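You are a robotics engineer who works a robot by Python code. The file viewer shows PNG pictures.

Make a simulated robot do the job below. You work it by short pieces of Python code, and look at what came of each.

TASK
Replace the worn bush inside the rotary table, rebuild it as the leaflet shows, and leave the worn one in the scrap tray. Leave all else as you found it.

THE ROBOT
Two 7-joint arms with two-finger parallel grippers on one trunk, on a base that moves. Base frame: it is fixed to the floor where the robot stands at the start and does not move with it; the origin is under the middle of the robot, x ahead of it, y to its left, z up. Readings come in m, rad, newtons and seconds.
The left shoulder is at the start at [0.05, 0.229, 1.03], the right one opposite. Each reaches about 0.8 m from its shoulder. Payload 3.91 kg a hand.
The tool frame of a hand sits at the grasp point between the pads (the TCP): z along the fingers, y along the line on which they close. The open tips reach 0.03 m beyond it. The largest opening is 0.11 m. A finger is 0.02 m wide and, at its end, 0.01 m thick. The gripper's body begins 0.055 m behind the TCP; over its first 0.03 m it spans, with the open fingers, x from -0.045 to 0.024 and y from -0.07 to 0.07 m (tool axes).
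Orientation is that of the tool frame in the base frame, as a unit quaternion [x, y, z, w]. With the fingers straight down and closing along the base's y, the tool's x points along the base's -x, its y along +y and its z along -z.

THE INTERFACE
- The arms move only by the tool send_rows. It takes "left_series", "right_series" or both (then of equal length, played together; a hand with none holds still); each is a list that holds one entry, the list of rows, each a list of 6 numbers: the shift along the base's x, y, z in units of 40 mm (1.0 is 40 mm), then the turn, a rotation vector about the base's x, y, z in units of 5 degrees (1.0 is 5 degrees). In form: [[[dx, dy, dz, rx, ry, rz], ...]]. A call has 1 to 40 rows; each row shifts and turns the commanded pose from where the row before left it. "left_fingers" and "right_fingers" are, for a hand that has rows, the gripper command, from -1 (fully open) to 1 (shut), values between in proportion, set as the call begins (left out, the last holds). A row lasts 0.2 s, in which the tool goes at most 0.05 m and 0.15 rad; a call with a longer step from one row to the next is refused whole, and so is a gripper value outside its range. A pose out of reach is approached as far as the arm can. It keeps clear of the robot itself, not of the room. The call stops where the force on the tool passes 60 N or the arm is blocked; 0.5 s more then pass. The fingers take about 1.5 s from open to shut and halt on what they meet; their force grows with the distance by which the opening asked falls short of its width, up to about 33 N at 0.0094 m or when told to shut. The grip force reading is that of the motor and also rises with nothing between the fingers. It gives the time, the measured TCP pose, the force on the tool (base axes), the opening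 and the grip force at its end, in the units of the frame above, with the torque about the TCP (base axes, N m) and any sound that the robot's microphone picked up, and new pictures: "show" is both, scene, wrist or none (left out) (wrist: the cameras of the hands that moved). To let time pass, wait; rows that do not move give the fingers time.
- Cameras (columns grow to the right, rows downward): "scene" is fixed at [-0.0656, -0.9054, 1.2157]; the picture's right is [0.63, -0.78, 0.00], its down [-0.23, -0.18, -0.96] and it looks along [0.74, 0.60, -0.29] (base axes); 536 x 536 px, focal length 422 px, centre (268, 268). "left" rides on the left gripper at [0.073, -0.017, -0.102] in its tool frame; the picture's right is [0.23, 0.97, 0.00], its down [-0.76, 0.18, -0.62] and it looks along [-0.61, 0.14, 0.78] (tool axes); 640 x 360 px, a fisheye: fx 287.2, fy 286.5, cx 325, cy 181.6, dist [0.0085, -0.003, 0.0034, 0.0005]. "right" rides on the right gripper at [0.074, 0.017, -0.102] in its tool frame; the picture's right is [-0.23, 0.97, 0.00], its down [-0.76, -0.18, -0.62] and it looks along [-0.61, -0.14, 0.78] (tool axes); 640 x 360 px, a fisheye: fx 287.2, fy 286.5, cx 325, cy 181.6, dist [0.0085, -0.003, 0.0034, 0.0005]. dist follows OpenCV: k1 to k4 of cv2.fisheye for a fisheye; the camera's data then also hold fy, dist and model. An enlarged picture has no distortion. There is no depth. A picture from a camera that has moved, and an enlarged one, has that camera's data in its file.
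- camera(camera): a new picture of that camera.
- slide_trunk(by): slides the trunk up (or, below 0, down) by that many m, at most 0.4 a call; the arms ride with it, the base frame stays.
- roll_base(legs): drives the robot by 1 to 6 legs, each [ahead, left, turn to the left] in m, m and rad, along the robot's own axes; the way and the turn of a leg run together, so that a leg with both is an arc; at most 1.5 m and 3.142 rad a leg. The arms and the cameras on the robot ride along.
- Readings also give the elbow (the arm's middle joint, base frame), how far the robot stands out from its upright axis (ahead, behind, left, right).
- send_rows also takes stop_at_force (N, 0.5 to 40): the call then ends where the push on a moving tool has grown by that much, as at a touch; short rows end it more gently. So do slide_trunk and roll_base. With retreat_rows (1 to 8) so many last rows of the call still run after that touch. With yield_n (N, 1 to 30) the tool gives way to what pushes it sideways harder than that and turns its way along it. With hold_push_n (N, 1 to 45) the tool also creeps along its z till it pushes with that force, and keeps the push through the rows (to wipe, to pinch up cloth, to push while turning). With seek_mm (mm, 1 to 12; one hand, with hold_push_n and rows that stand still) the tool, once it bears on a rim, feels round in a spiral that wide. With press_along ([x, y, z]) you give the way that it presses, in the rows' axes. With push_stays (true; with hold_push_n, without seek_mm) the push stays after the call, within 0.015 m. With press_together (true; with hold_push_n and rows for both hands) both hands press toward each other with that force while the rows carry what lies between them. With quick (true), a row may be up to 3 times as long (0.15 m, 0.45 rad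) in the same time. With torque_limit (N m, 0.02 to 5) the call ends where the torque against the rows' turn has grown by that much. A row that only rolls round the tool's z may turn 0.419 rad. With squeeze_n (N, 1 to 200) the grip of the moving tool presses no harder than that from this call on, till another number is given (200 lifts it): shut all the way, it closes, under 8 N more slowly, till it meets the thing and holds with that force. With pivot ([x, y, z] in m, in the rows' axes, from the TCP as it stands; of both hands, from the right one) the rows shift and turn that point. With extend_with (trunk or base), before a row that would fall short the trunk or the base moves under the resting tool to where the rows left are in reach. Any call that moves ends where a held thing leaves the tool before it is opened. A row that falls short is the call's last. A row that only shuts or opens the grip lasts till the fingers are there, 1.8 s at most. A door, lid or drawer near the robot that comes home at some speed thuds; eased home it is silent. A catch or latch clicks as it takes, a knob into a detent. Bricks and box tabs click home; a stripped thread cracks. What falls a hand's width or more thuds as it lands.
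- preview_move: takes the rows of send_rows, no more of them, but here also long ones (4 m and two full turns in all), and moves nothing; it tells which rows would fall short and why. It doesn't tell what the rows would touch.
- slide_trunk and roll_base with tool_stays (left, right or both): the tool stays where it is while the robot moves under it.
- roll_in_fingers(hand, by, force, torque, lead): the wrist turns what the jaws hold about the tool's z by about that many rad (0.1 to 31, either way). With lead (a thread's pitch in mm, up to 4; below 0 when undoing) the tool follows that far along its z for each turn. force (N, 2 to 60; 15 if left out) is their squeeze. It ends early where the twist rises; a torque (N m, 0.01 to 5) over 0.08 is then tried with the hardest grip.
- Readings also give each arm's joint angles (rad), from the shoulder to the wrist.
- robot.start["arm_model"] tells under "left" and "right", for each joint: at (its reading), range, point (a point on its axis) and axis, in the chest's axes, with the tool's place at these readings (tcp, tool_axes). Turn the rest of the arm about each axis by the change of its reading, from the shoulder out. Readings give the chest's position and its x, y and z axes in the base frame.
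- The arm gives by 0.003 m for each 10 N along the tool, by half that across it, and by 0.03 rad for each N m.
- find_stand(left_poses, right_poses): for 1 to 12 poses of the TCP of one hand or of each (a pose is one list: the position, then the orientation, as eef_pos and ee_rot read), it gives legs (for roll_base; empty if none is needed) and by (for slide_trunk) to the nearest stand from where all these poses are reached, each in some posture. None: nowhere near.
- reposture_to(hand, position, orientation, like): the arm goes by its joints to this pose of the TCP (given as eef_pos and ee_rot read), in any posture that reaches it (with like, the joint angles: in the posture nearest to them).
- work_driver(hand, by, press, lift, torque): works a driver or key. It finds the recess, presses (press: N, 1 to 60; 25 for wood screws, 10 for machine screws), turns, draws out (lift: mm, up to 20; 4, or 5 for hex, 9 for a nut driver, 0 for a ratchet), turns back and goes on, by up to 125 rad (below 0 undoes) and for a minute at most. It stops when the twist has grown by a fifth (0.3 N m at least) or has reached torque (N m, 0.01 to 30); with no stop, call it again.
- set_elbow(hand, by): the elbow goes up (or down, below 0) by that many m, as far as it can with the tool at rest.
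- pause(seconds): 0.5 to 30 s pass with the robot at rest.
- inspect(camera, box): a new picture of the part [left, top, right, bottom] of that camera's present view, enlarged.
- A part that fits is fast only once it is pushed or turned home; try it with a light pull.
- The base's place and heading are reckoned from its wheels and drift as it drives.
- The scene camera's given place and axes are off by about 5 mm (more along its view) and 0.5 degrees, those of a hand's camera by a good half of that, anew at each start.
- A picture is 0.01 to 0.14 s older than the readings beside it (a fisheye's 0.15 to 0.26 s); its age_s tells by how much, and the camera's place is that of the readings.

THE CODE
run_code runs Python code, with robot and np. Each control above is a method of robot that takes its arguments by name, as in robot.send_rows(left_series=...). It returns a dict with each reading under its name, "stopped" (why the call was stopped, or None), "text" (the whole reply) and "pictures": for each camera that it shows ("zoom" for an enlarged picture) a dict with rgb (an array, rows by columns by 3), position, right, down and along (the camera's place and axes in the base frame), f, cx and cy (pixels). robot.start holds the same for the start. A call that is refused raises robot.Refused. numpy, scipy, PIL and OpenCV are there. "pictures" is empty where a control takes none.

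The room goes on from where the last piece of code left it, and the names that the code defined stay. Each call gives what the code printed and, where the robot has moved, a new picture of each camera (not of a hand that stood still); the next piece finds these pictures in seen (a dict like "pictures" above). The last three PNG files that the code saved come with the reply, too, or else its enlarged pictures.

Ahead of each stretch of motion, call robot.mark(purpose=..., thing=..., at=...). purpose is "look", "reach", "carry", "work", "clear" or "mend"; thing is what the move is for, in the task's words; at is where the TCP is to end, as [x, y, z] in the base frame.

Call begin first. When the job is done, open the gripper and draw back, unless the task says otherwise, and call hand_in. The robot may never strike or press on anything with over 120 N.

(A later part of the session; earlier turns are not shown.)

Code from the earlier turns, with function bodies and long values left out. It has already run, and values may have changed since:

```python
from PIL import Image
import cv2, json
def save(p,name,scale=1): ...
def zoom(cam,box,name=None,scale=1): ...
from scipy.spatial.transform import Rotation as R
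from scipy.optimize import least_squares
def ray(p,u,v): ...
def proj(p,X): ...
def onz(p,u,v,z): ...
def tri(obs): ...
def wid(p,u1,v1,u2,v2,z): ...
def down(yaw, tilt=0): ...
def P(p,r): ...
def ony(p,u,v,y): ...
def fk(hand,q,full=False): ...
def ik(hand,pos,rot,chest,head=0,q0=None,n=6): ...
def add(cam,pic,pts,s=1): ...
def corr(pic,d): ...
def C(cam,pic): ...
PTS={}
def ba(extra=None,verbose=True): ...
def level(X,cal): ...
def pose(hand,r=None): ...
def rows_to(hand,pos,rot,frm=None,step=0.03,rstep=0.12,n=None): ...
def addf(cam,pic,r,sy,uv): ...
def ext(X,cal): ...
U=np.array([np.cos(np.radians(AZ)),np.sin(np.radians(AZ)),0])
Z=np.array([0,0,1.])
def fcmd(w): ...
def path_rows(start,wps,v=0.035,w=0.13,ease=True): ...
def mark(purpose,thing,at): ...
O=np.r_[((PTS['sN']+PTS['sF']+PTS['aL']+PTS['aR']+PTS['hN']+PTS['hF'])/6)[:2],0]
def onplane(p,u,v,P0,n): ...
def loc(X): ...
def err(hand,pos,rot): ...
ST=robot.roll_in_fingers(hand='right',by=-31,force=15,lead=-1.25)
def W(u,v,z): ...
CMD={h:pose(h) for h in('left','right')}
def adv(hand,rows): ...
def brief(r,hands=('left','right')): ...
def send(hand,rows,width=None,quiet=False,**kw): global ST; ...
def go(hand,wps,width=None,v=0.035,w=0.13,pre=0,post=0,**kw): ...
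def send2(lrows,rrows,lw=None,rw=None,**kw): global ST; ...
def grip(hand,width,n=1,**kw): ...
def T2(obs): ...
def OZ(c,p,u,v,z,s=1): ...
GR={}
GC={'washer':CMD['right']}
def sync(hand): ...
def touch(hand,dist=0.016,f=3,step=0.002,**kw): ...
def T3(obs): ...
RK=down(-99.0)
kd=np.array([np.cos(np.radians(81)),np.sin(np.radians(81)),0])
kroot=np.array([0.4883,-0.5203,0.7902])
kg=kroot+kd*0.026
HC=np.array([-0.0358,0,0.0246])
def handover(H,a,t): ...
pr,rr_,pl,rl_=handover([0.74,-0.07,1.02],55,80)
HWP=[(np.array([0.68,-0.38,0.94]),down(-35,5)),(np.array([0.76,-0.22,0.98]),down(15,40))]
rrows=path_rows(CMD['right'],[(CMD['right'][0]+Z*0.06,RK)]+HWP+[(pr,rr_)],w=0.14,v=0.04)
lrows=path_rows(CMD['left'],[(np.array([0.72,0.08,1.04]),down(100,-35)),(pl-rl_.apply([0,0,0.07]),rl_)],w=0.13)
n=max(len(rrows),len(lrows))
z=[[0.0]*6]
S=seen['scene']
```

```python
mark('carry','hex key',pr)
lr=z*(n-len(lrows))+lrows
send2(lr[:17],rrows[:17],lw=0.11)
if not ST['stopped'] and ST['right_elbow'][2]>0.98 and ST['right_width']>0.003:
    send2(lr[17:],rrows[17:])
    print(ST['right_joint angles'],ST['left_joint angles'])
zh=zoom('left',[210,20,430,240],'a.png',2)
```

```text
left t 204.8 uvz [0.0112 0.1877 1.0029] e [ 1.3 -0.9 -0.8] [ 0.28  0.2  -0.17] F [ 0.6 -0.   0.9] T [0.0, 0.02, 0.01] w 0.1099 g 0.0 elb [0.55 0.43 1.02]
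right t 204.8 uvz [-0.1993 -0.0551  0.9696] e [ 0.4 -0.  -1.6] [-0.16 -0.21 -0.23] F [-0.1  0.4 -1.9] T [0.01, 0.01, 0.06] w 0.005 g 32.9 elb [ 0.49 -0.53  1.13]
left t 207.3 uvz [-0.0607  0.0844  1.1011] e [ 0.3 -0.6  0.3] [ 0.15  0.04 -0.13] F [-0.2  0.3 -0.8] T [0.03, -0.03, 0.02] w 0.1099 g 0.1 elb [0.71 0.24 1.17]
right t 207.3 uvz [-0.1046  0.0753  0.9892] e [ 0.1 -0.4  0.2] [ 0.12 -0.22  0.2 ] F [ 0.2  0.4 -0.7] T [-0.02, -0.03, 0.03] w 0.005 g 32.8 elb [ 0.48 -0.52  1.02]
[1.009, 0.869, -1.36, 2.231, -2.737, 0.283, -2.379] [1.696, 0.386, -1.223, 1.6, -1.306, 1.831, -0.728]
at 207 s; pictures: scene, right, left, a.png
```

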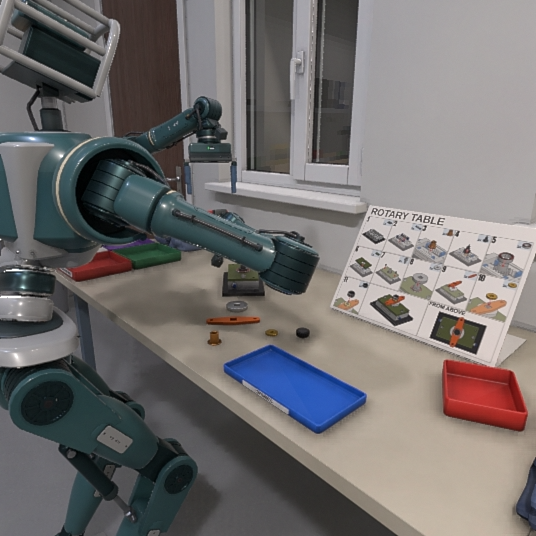

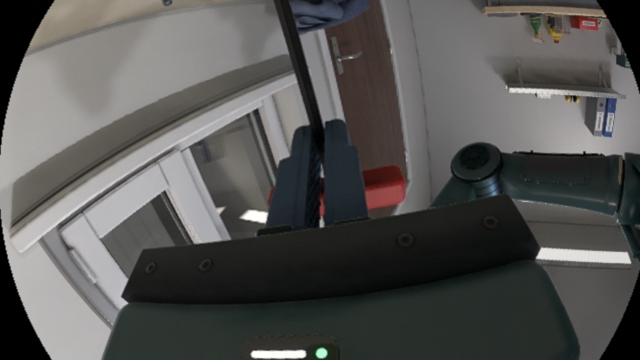

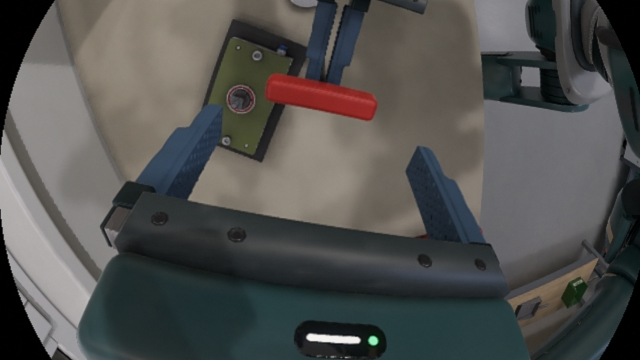

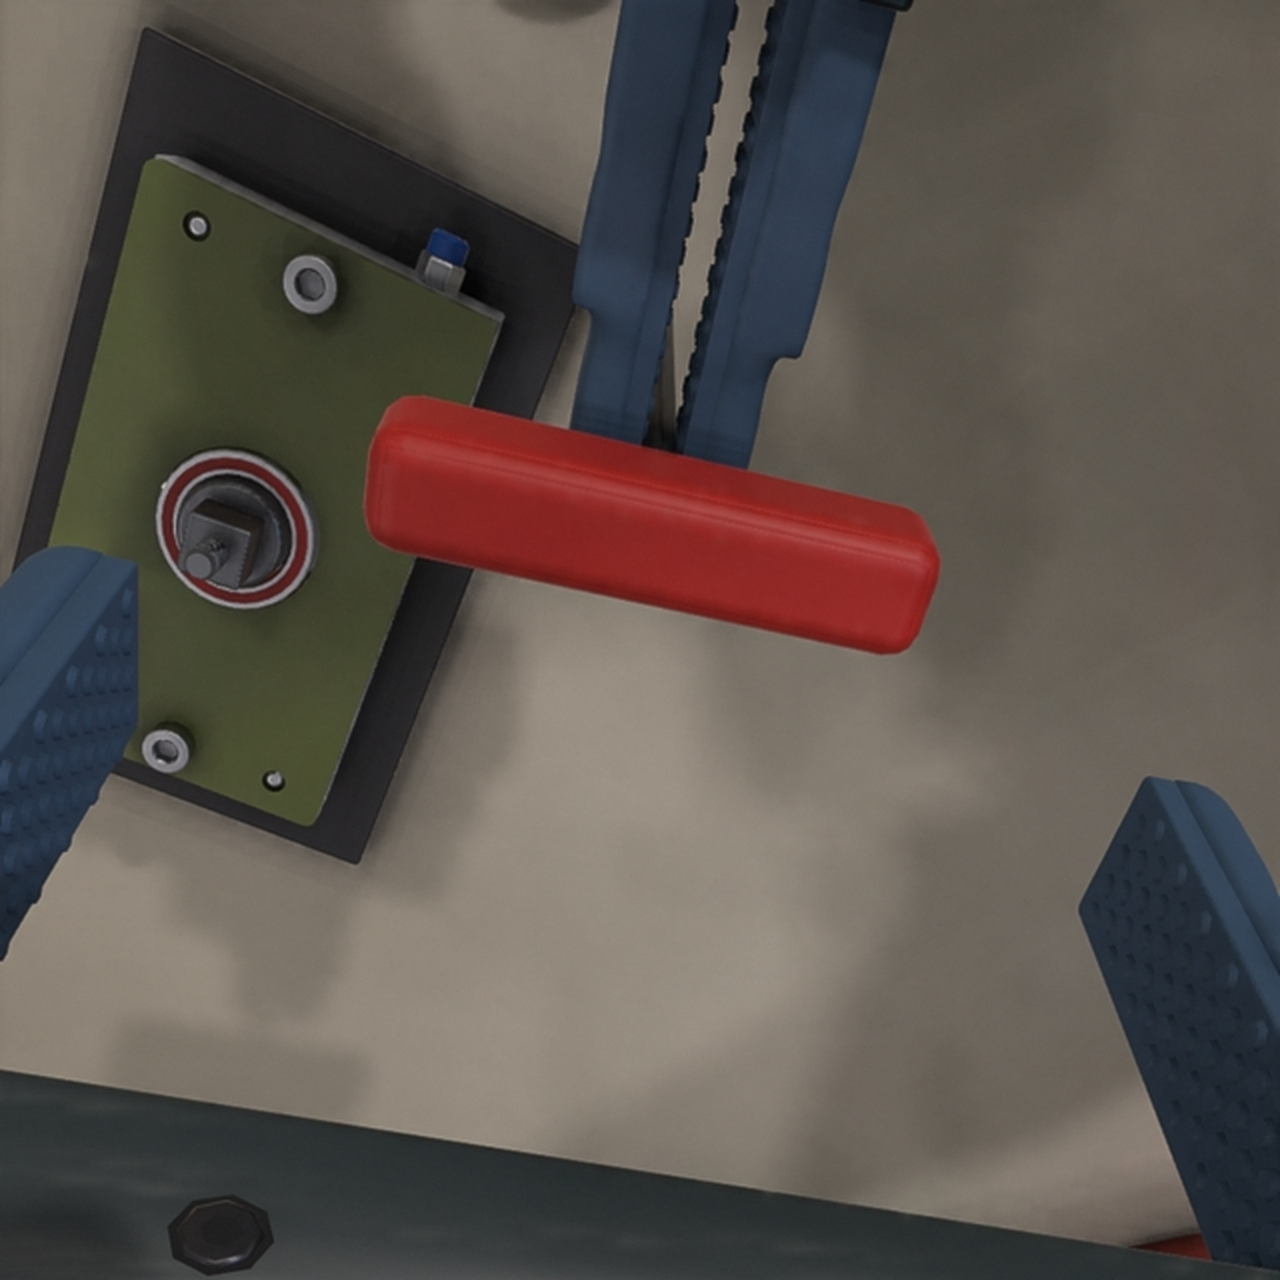

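```python
def intool(hand,pic,u,v,zt,s=1,st=None):
    p,Rr=pose(hand,st); X=onplane(C(hand,pic),u/s,v/s,p+Rr.apply([0,0,zt]),Rr.apply([0,0,1])); return Rr.inv().apply(X-p)
p,Rr=pose('right'); Hc=p+Rr.apply(HC); p2,R2=pose('left'); print('pred',R2.inv().apply(Hc-p2))
for uv in ((372,440),(940,562),(900,660),(360,535)): print(intool('left',zh,*uv,0.0745,2))
img=zh['rgb'].copy()
cs=[Hc+Rr.apply([a*0.009,b*0.04,c*0.009]) for a in(-1,1) for b in(-1,1) for c in(-1,1)]
uv=proj(C('left',zh),np.array(cs))
im=cv2.resize(img,None,fx=2,fy=2,interpolation=cv2.INTER_CUBIC)
for i in range(8):
    for j in range(i):
        if bin(i^j).count('1')==1: cv2.line(im,tuple((uv[i]*2).astype(int)),tuple((uv[j]*2).astype(int)),(0,255,0),1)
Image.fromarray(im[300:800,300:1050]).save('a.png')
print(np.c_[proj(C('left',zh),np.array([PTS[k] for k in('sN','sF','hN','hF')]))*2])
```

```text
pred [0.0003 0.     0.0821]
[ 0.0119 -0.0397  0.0745]
[0.0128 0.0359 0.0745]
[-0.002   0.0353  0.0745]
[-0.0009 -0.0401  0.0745]
[[309.3403 286.4827]
 [166.6092 752.9748]
 [196.7159 228.2902]
 [274.2181 782.4009]]
at 207 s; pictures: a.png
```

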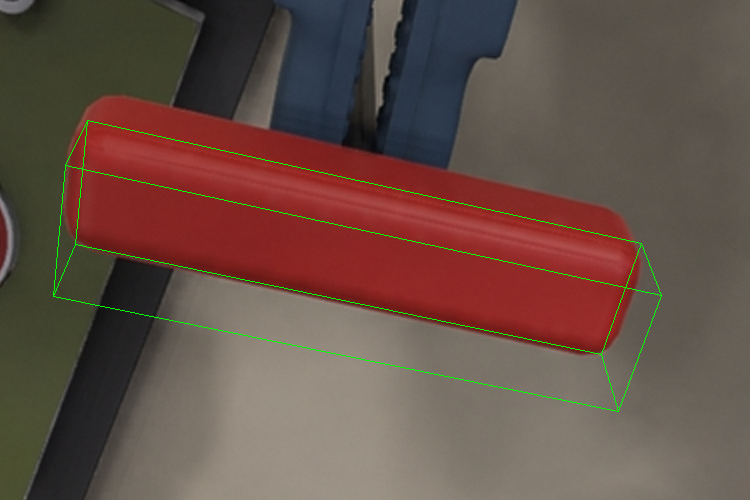

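```python
zh_st=ST
mark('reach','hex key',pl)
go('left',[(pl+rl_.apply([0.002,-0.001,-0.012]),rl_)],v=0.02)
zh2=zoom('left',[200,20,440,260],'a.png',2); zh2_st=ST
zh2r=zoom('right',[220,80,460,260],'b.png',1.5)
```

```text
left t 208.6 uvz [-0.0706  0.0813  1.0438] e [ 2.  -0.2 -0.2] [ 0.04  0.07 -0.12] F [0.3 0.4 1.6] T [0.0, -0.03, 0.02] w 0.1099 g 0.0 elb [0.71 0.24 1.15]
at 209 s; pictures: scene, left, a.png, b.png
```

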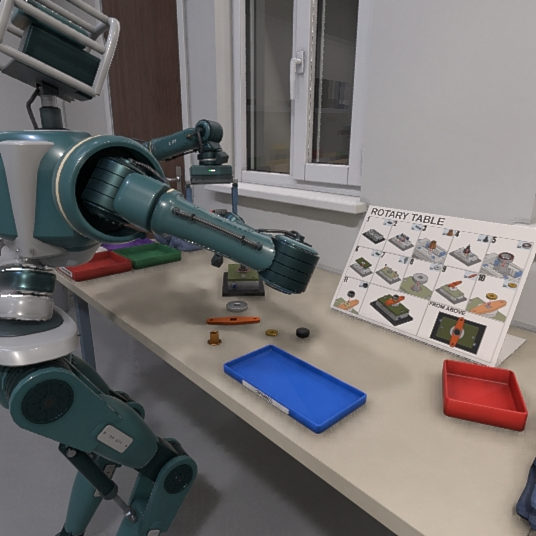

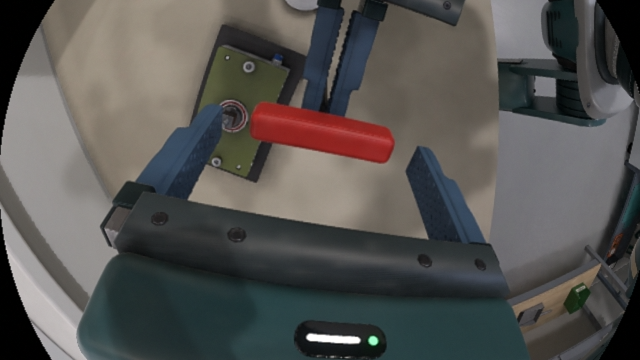

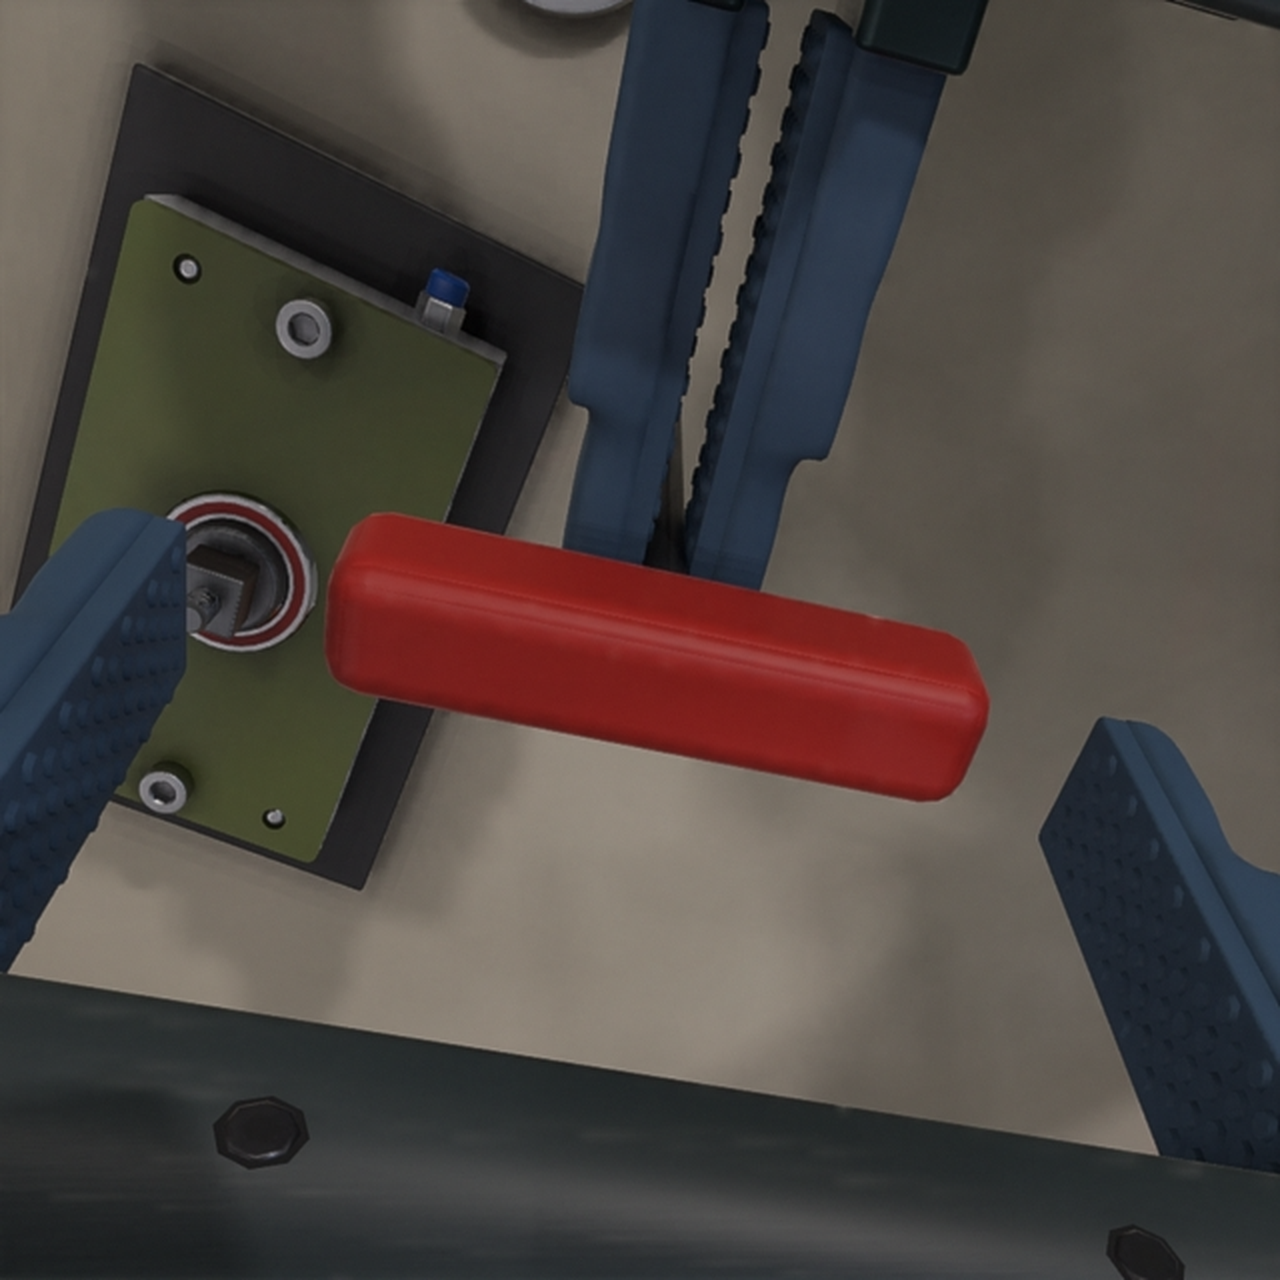

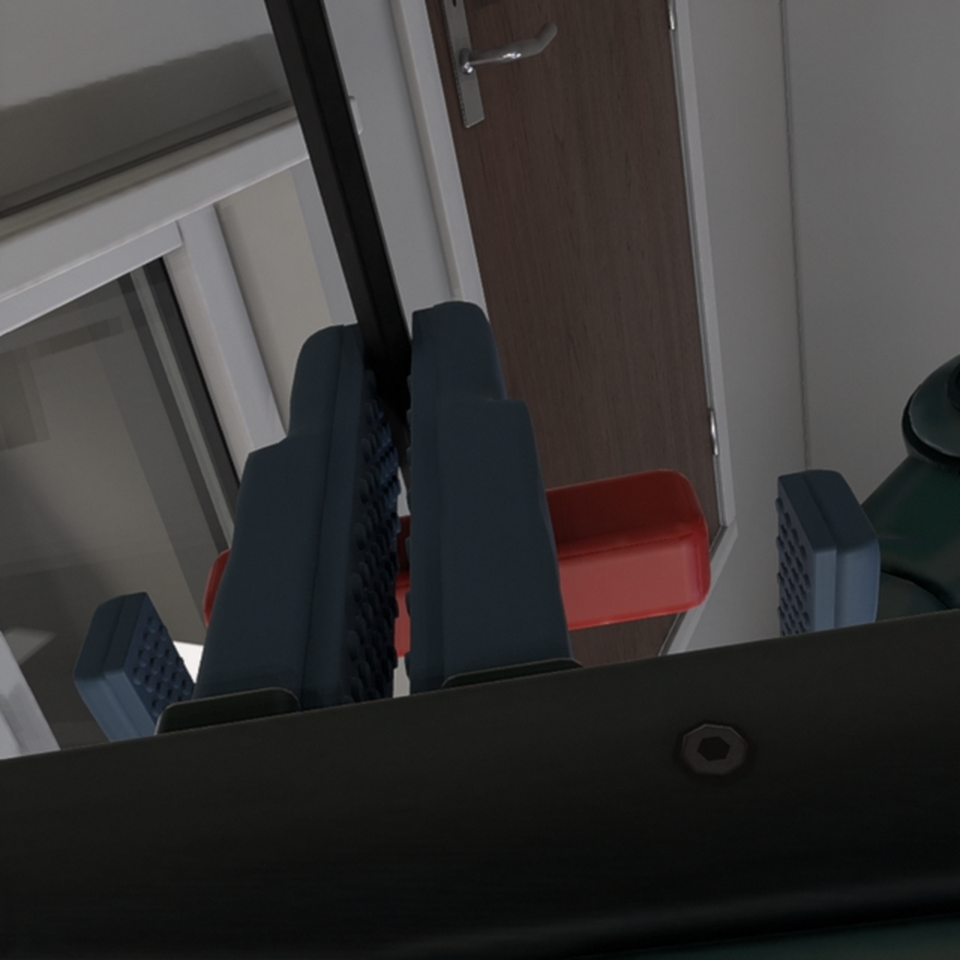

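```python
def redmask(pic):
    a=pic['rgb'].astype(float); m=((a[...,0]>1.8*a[...,1])&(a[...,0]>1.8*a[...,2])&(a[...,0]>35)).astype(np.uint8)
    m=cv2.morphologyEx(m,cv2.MORPH_CLOSE,np.ones((5,5),np.uint8)); return m
def contour(pic,k=4):
    cs,_=cv2.findContours(redmask(pic),cv2.RETR_EXTERNAL,cv2.CHAIN_APPROX_NONE); c=max(cs,key=cv2.contourArea)[:,0,:].astype(float)
    cen=c.mean(0); return (c+0.5+0.4*(c-cen)/np.linalg.norm(c-cen,axis=1)[:,None])[::k]
def rays(cam,pic,pts,st,hand):
    p,Rr=pose(hand,st); pc=C(cam,pic); D=np.array([ray(pc,u,v)[1] for u,v in pts]); return Rr.inv().apply(pc['position']-p),Rr.inv().apply(D)
def sil(o,D,c,rv,half,r):
    Rb=R.from_rotvec(rv); ob=Rb.inv().apply(o-c); Db=Rb.inv().apply(D)
    t0=-(Db@ob); ts=t0[:,None]+np.linspace(-0.03,0.03,241)[None]
    Pp=ob+ts[...,None]*Db[:,None,:]; q=np.abs(Pp)-(half-r)
    d=np.linalg.norm(np.maximum(q,0),axis=2)+np.minimum(q.max(2),0)
    return d.min(1)-r
A=[rays('left',zh,contour(zh),zh2_st,'left'),rays('left',zh2,contour(zh2),zh2_st,'left')]
def f(x): return np.concatenate([sil(o,D,x[:3],x[3:6],x[6:9],x[9])*1000 for o,D in A]+[x[3:6]*30,[(x[6]-x[8])*1000]])
o=least_squares(f,[0,0,0.026,0,0,0,0.008,0.04,0.008,0.003],x_scale=0.001);print(o.x,o.fun.std())
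p,Rr=pose('right'); Hc=p+Rr.apply(HC); p2,R2=pose('left'); print('pred',R2.inv().apply(Hc-p2))
print('left tips in right cam',proj(C('right',zh2r),p2+R2.apply([[a*0.01,b*0.055,0.03] for b in(1,-1) for a in(-1,1)]))*1.5)
print('handle in right cam',proj(C('right',zh2r),p2+R2.apply([o.x[:3]+[a*o.x[6],o.x[7],b*o.x[8]] for b in(1,-1) for a in(-1,1)]))*1.5)
```

```text
[-0.0039  0.0031  0.049  -0.0309 -0.0099 -0.0136  0.0097  0.0437  0.0106  0.005 ] 0.5822696108186363
pred [0.0002 0.001  0.0241]
left tips in right cam [[779.1906 439.0274]
 [818.367  515.3625]
 [134.7701 561.0077]
 [108.8634 641.9   ]]
handle in right cam [[712.6174 270.8998]
 [746.8245 333.2609]
 [719.5497 393.5679]
 [751.4947 463.0311]]
at 209 s; pictures: none, as the robot has not moved
```

```python
def allcont(pic,k=3):
    m=redmask(pic); cs,_=cv2.findContours(m,cv2.RETR_EXTERNAL,cv2.CHAIN_APPROX_NONE); return [c[:,0,:]+0.5 for c in cs if cv2.contourArea(c)>50]
pts=np.array([(560,487),(600,480),(650,471),(680,474),(697,500),(709,540),(709,585),(700,605),(650,617),(590,627),(208,585),(204,610)])/1.5
oR,DR=rays('right',zh2r,pts,zh2_st,'left')
_,DT=rays('right',zh2r,np.array([(779,477),(815,550),(146,593),(106,674)])/1.5,zh2_st,'left')
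TP=np.array([[a*0.0095,b*0.055,0.0295] for b in(1,-1) for a in(-1,1)])
def f(x):
    o2=oR+x[10:13]
    return np.concatenate([sil(*A[1],x[:3],x[3:6],x[6:9],x[9])*1000*0.3,sil(o2,DR,x[:3],x[3:6],x[6:9],x[9])*1000,np.cross(TP-o2,DT).ravel()*1000,x[3:6]*30,[(x[6]-x[8])*1000],x[10:13]*100])
o=least_squares(f,[0,0,0.03,0,0,0,0.008,0.04,0.008,0.003,0,0,0],x_scale=0.001);print(o.x,o.fun.std())
print(np.degrees(o.x[3:6]))
```

```text
[ 0.005   0.002   0.0324 -0.0012 -0.0003  0.0009  0.009   0.0387  0.0092  0.0047 -0.0016  0.0013  0.005 ] 0.18014205388910506
[-0.0707 -0.0181  0.0511]
at 209 s; pictures: none, as the robot has not moved
```

```python
p2,R2=pose('left'); d=R2.apply([0.0048,0.002,0.020])
mark('reach','hex key',p2+d)
go('left',[(CMD['left'][0]+d,rl_)],v=0.008)
def fit_handle(name=None):
    zh3=zoom('left',[200,20,440,260],name,1.5); o_,D_=rays('left',zh3,contour(zh3),ST,'left')
    f=lambda x: np.concatenate([sil(o_,D_,x[:3],x[3:6],np.array([0.009,0.0387,0.0092]),0.0047)*1000,x[3:6]*100])
    o=least_squares(f,[0,0,0.012,0,0,0],x_scale=0.001,loss='soft_l1',f_scale=0.3);print(o.x,o.fun.std()); return o.x
fit_handle('a.png')
zoom('right',[220,80,460,260],'b.png',1.5)
```

```text
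left t 210.0 uvz [-0.0799  0.0816  1.0267] e [ 1.2 -0.2  1.6] [ 0.04  0.07 -0.12] F [ 0.4 -0.2 -0.8] T [-0.02, 0.03, -0.01] w 0.1099 g 0.1 elb [0.71 0.24 1.15]
[-0.0009 -0.001   0.0102 -0.002  -0.0036 -0.0001] 0.16979940496558016
at 210 s; pictures: scene, left, a.png, b.png
```

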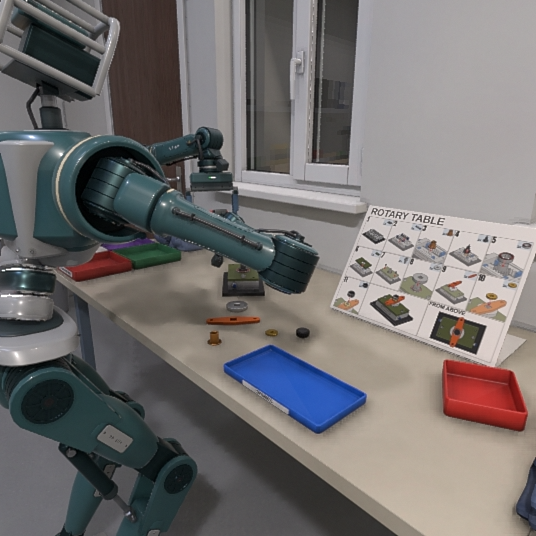

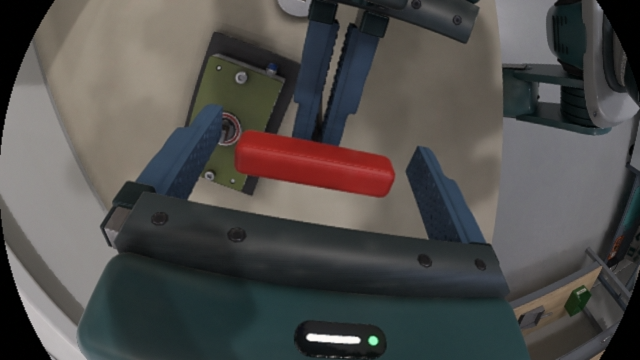

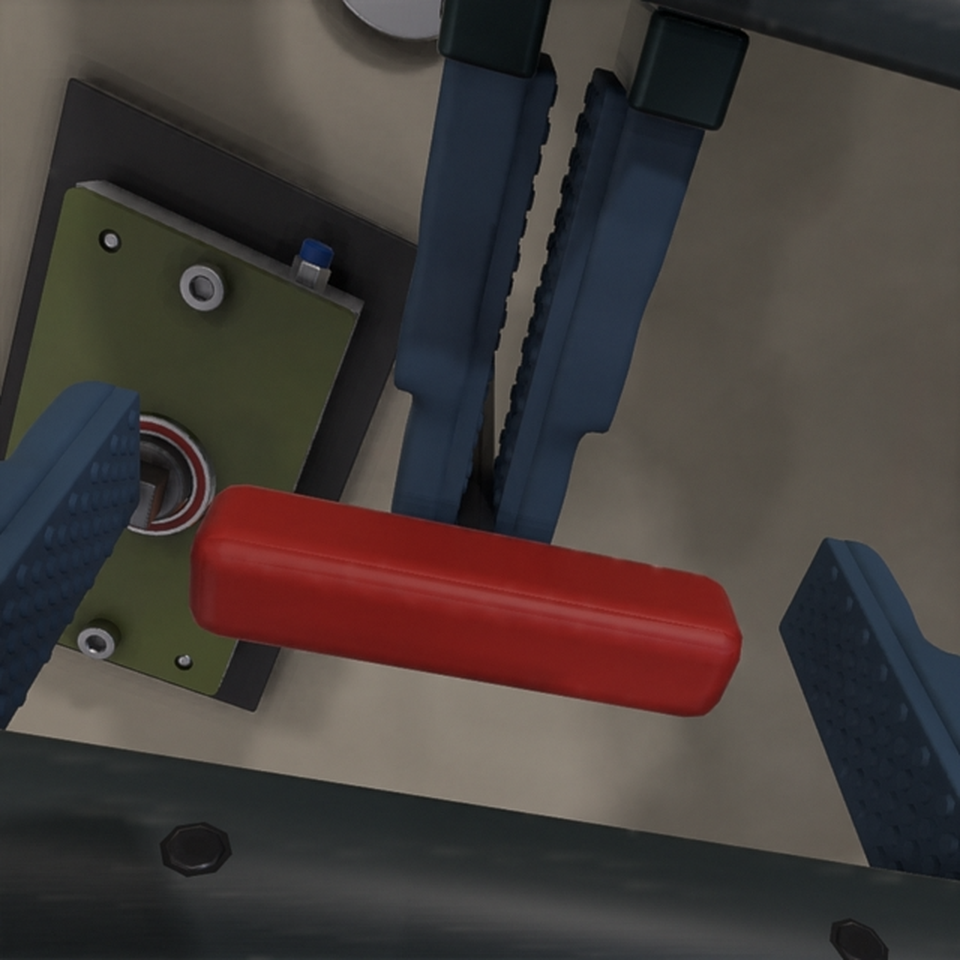

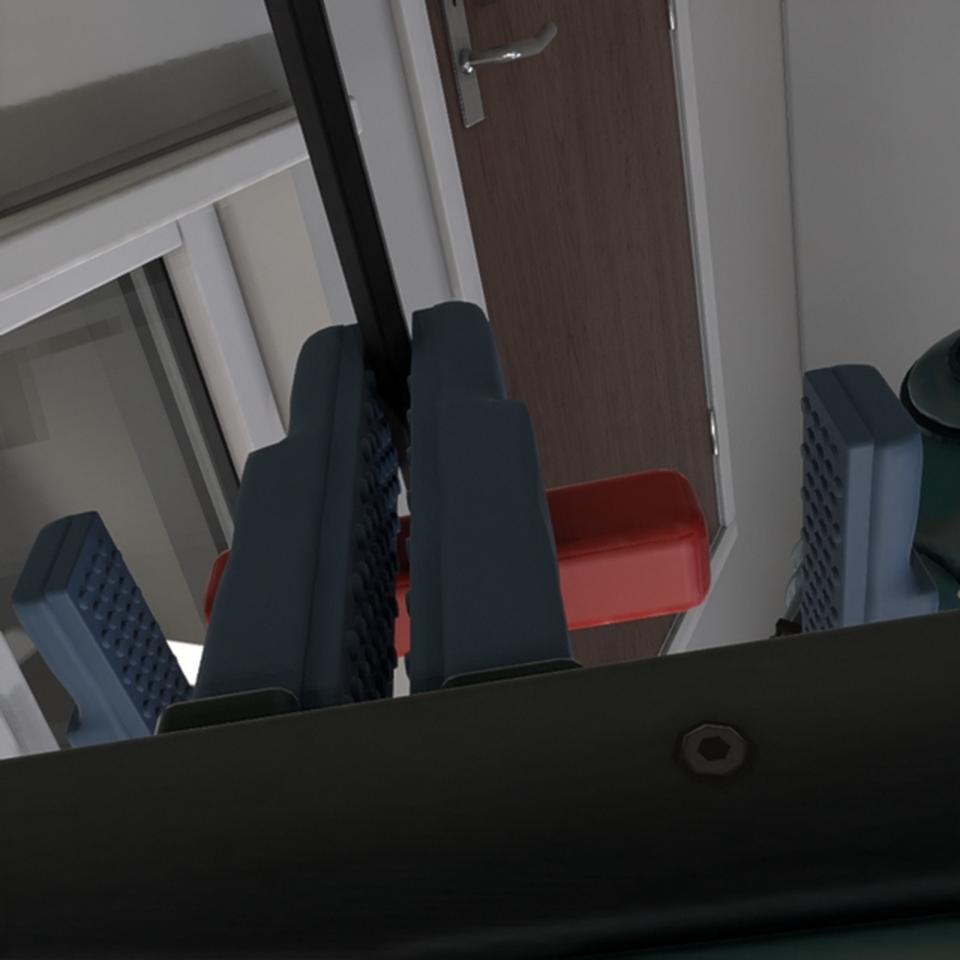

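```python
mark('reach','hex key',pose('left')[0])
grip('left',0.0,n=4,squeeze_n=200)
brief(ST,('right',))
HO=dict(r=pose('right'),l=pose('left'),rc=CMD['right'],lc=CMD['left'])
if ST['left_width']>0.07:
    mark('clear','hex key',pose('right')[0])
    grip('right',0.03)
    brief(ST,('left',))
x=fit_handle('a.png')
zoom('right',[150,0,450,260],'b.png',1.5)
```

```text
left t 211.6 uvz [-0.0798  0.082   1.0253] e [1.3 0.2 0.2] [ 0.03  0.06 -0.28] F [-0.7  0.5  0.4] T [-0.03, 0.04, 0.0] w 0.0791 g 32.7 elb [0.71 0.24 1.15]
right t 211.6 uvz [-0.1047  0.0751  0.9897] e [ 0.  -0.7  0.7] [ 0.12 -0.15  0.01] F [ 1.  -0.5 -1. ] T [-0.04, 0.0, 0.01] w 0.005 g 33.0 elb [ 0.48 -0.52  1.02]
right t 212.4 uvz [-0.1046  0.075   0.9897] e [ 0.1 -0.7  0.7] [ 0.15 -0.14  0.37] F [-0.2  0.4 -0.3] T [-0.02, 0.0, 0.01] w 0.0299 g 0.1 elb [ 0.48 -0.52  1.02]
left t 212.4 uvz [-0.0798  0.0821  1.0251] e [ 1.2  0.3 -0. ] [ 0.07  0.18 -0.13] F [-0.6 -0.2  0.1] T [-0.01, -0.04, 0.0] w 0.0791 g 33.3 elb [0.71 0.24 1.15]
[-0.0008 -0.001   0.0086  0.0015 -0.0011 -0.0021] 0.1755394498121471
at 212 s; pictures: scene, right, left, a.png, b.png
```

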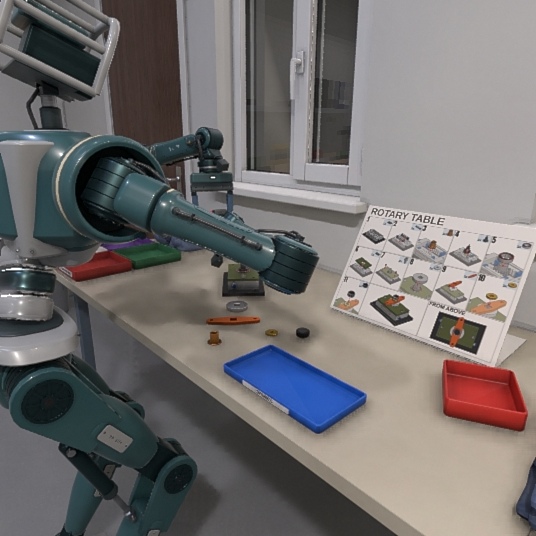

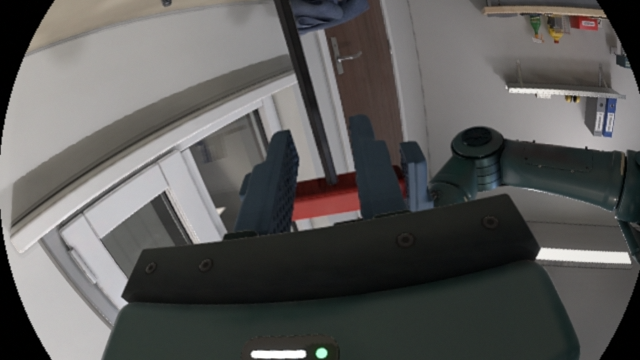

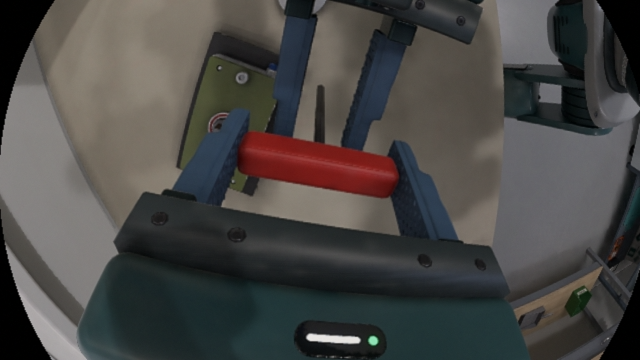

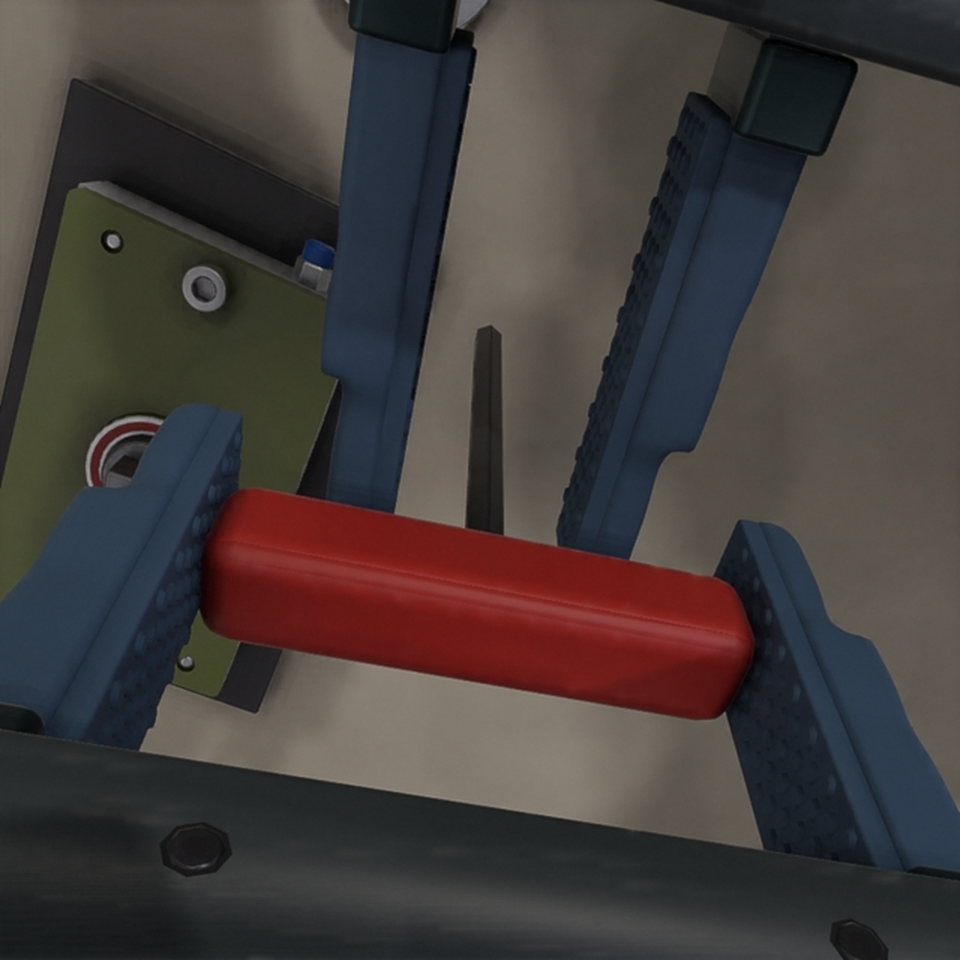

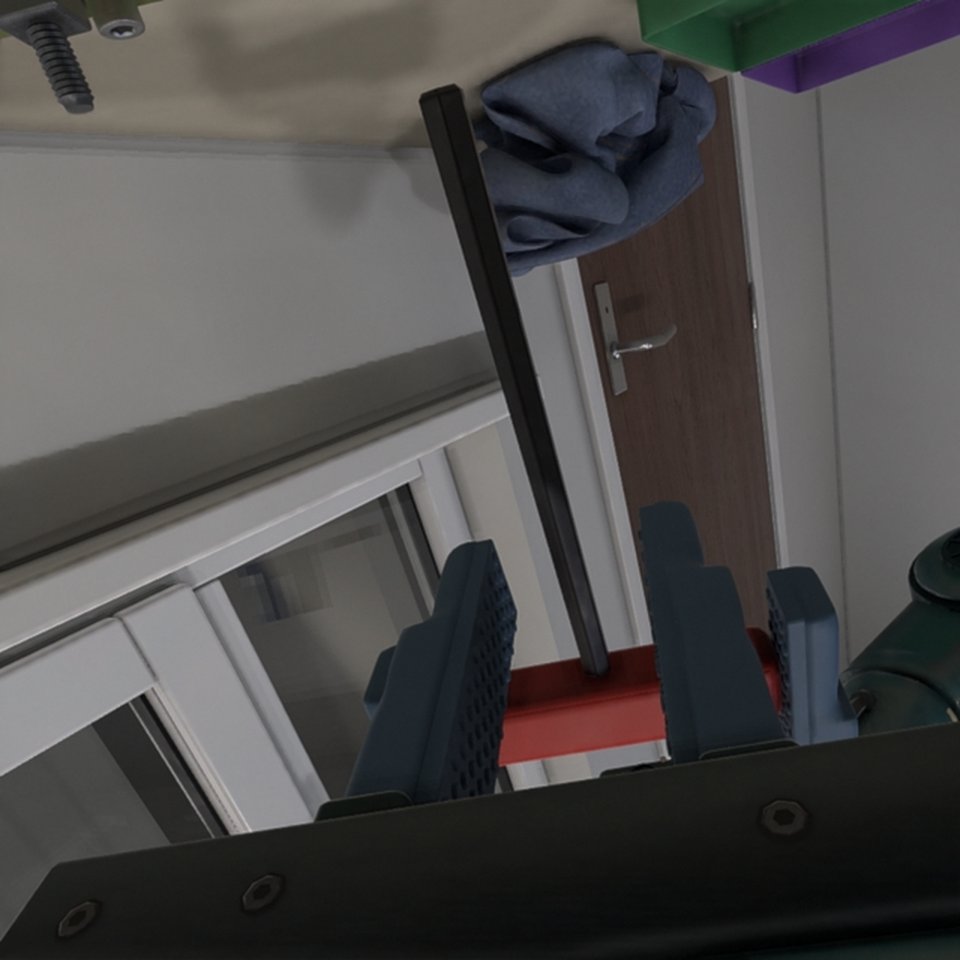

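```python
zt_=zoom('left',[280,50,360,130])
print(proj(C('left',zt_),pose('left')[0]+pose('left')[1].apply([0,0,0.125])))
save(zt_,'c.png')
RW=(np.array([0.73,-0.34,0.97]),down(10,15))
RL=down(133)
sN=PTS['sN'].copy(); sF=PTS['sF'].copy()
tl=sN+Z*(0.125+0.02)
mark('reach','near screw of the rotary table',tl)
rrows=path_rows(CMD['right'],[(CMD['right'][0]-rr_.apply([0,0,0.055]),rr_),(np.array([0.735,-0.24,0.99]),down(30,50)),RW],v=0.03)
lrows=z*9+path_rows(CMD['left'],[(np.array([0.79,-0.10,1.02]),down(110)),(tl,RL)],v=0.025)
n=max(len(rrows),len(lrows))
print(robot.preview_move(right_series=[rrows+z*(n-len(rrows))],left_series=[lrows+z*(n-len(lrows))])['text'],len(rrows),len(lrows))
```

```text
[[343.8026 297.5299]]
every row is in reach 15 22
at 212 s; pictures: scene, c.png
```

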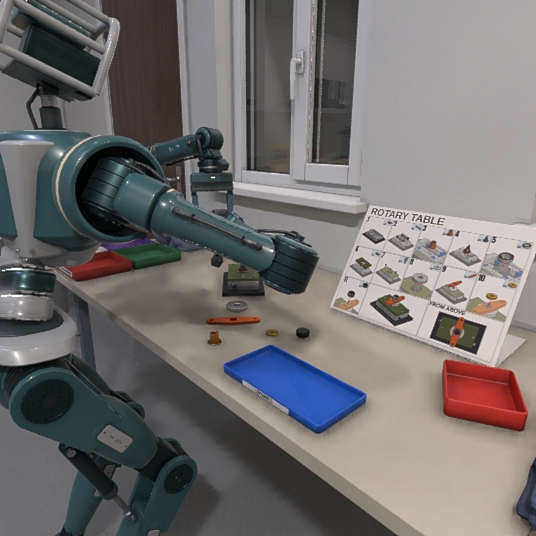

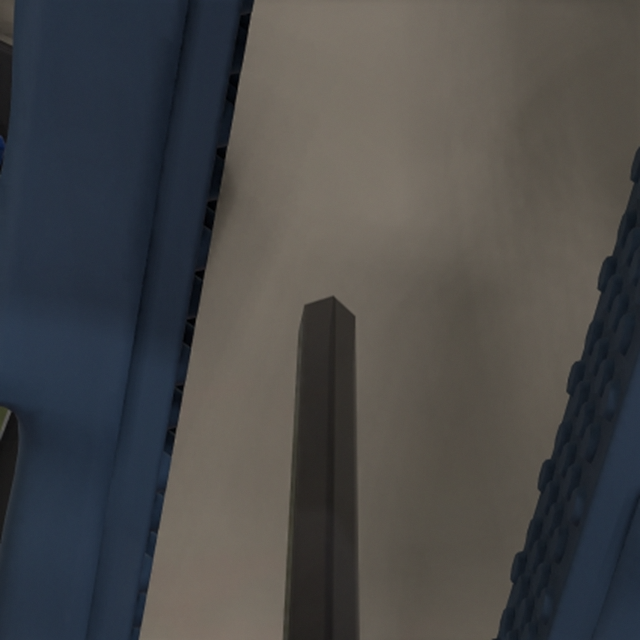

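```python
send2(lrows,rrows)
za=zoom('scene',[203,215,283,295],'a.png',2)
zb=zoom('left',[280,40,360,120],'b.png',1.5)
zc=zoom('right',[330,90,510,270],'c.png',1.5)
```

```text
left t 217.2 uvz [-0.0656 -0.0005  0.982 ] e [-0.1 -0.5  0.9] [-0.09  0.21 -0.29] F [0.8 0.6 0.4] T [0.0, -0.01, -0.01] w 0.0791 g 32.7 elb [0.71 0.16 1.15]
right t 217.2 uvz [-0.267  -0.1086  0.9701] e [-0.6 -0.   0.1] [-0.41 -0.26  0.05] F [-0.   0.3  0.1] T [-0.02, 0.01, 0.0] w 0.0299 g 0.0 elb [ 0.46 -0.55  1.12]
at 217 s; pictures: scene, right, left, a.png, b.png, c.png
```

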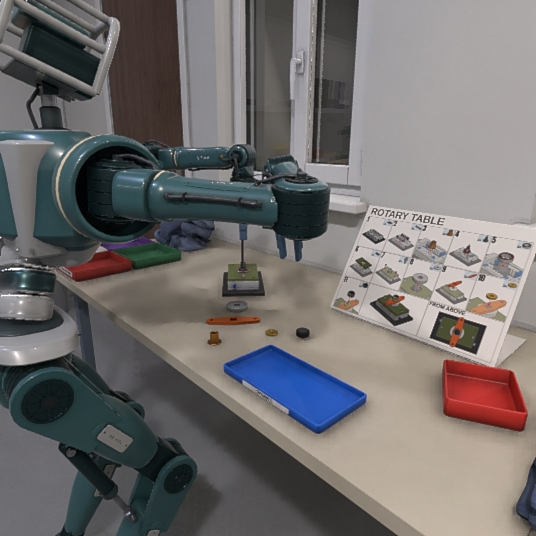

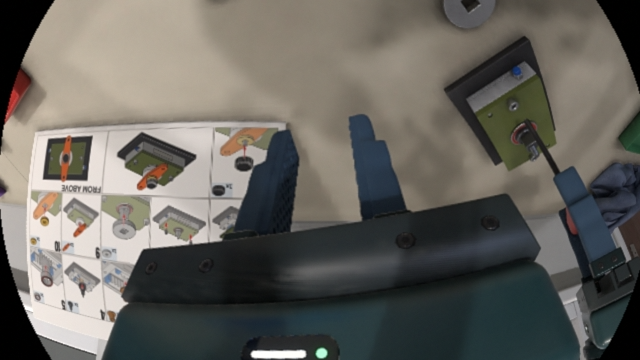

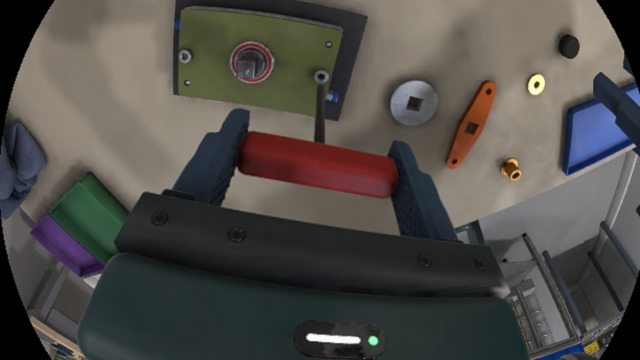

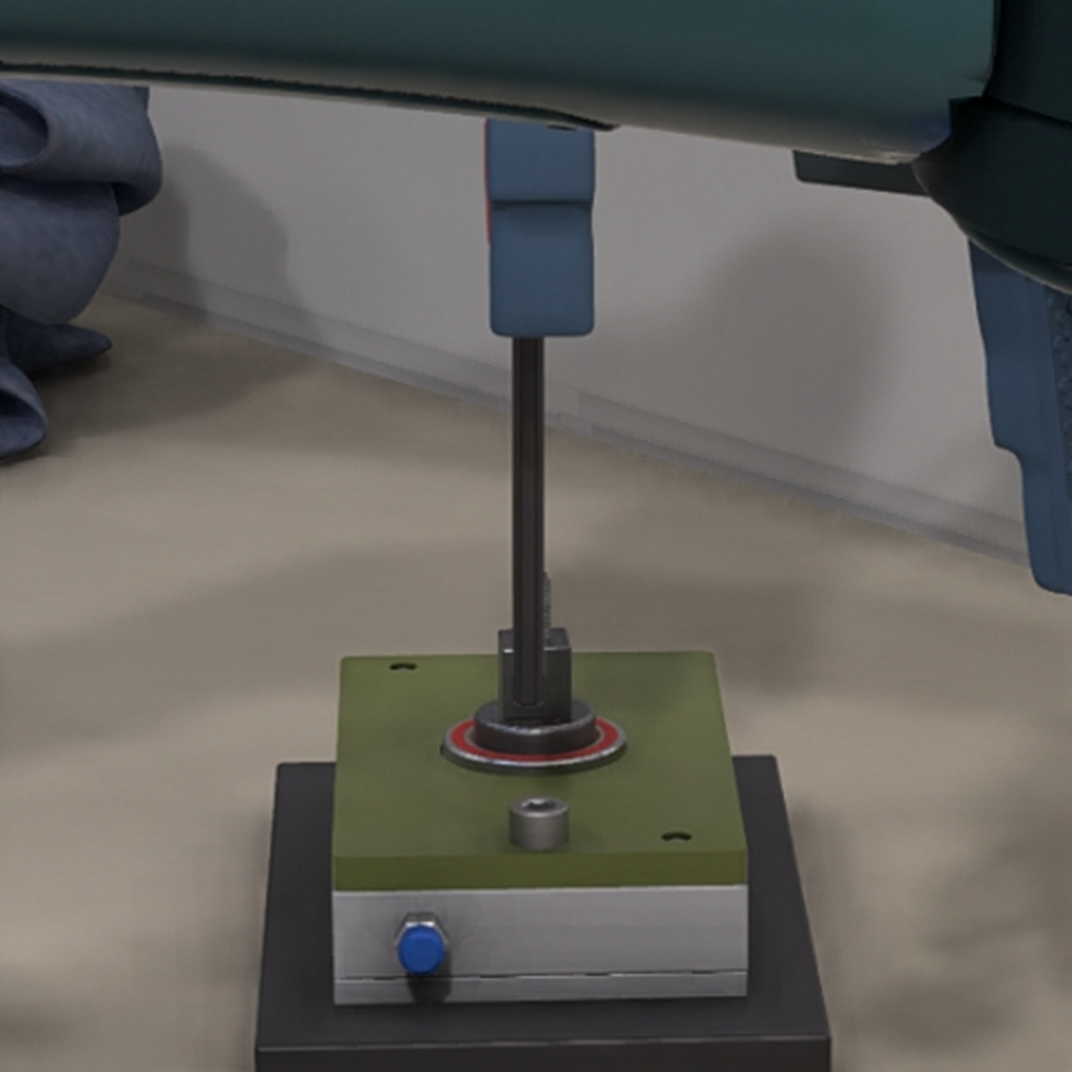

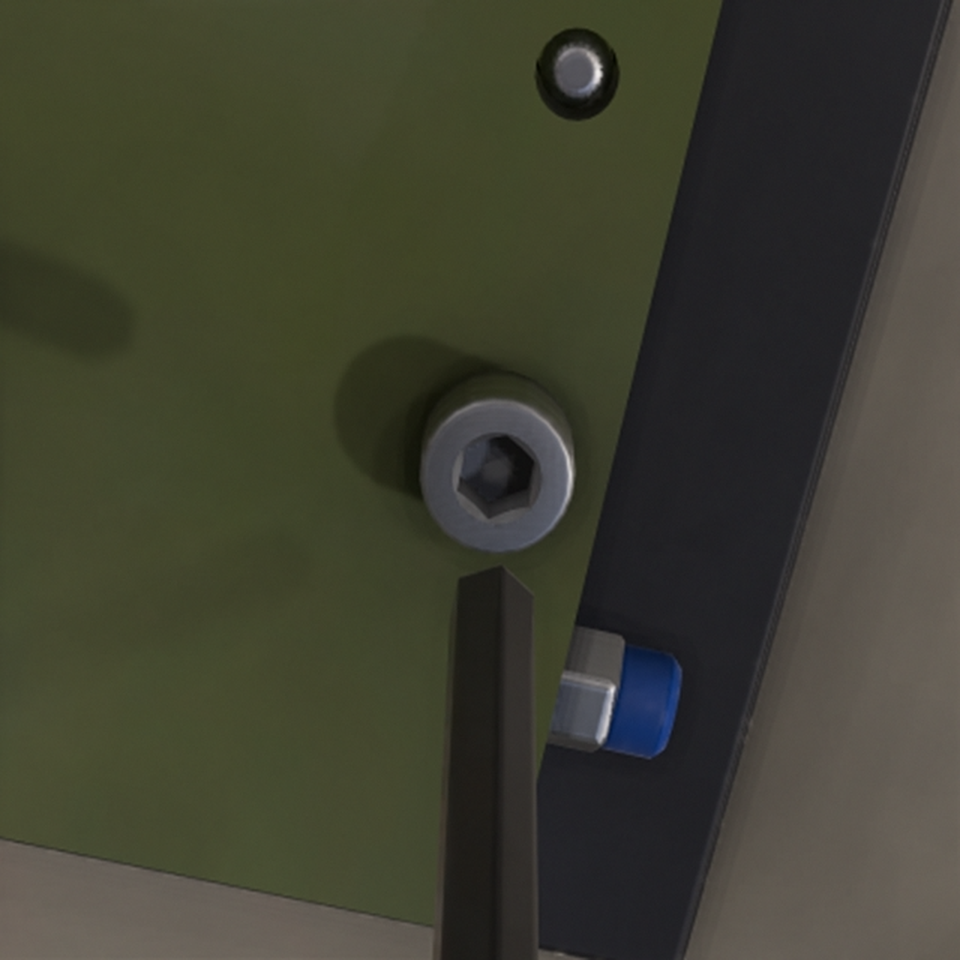

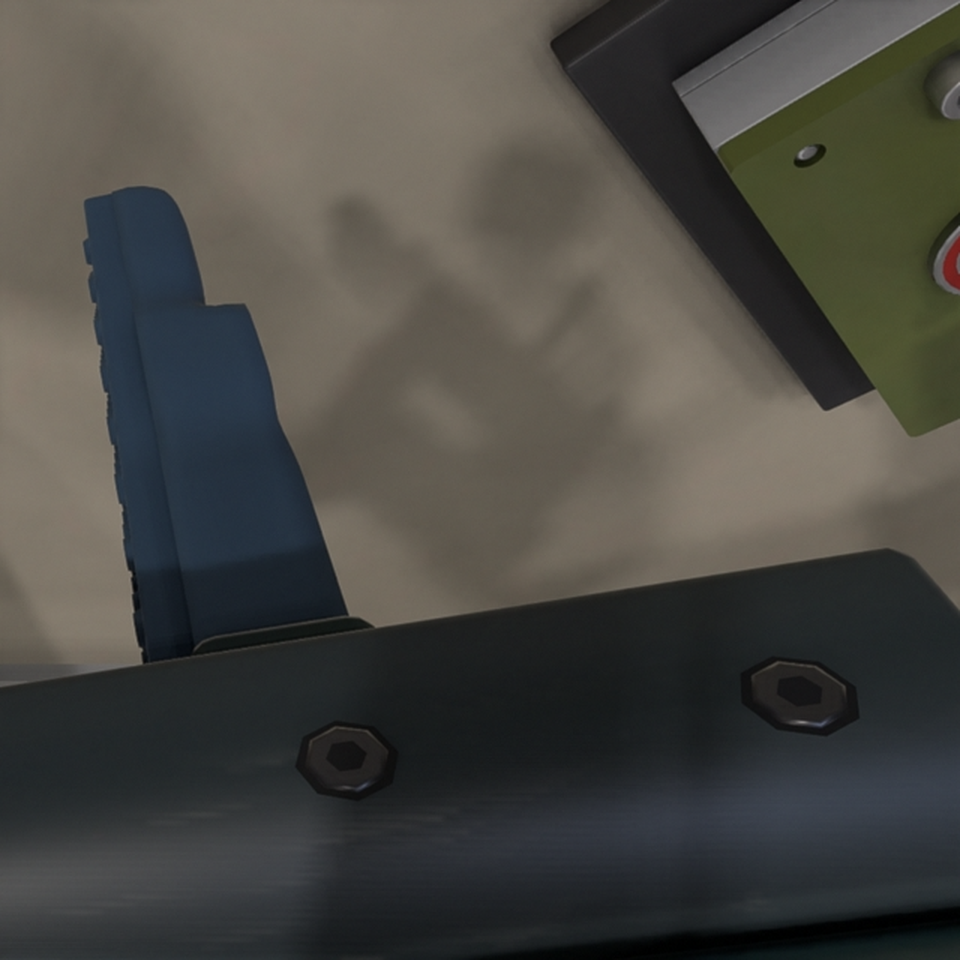

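```python
sc=C('scene',za)
pl_=lambda u,v,uu: loc(onplane(sc,u/2,v/2,O+U*uu,U)).round(4)
print('tip',pl_(526,704,-0.0654),'upper',pl_(528,345,-0.0654),'screw',pl_(539,806,-0.0654),'finger',pl_(542,335,-0.113))
print('L tip',OZ('left',zb,494,606,0.859,1.5),'L screw',OZ('left',zb,497,475,0.8361,1.5),'L shaft',OZ('left',zb,486,950,0.905,1.5))
print(loc(pose('left')[0]))
zc=zoom('right',[480,70,600,220],'c.png',1.5)
```

```text
tip [-0.0654  0.0024  0.8593] upper [-0.0654  0.0013  0.9383] screw [-0.0654 -0.0002  0.8362] finger [-0.113  -0.0008  0.9518]
L tip [-0.0645  0.0039  0.859 ] L screw [-0.0641  0.0012  0.8361] L shaft [-0.0655  0.0103  0.905 ]
[-0.0656 -0.0005  0.982 ]
at 217 s; pictures: c.png
```

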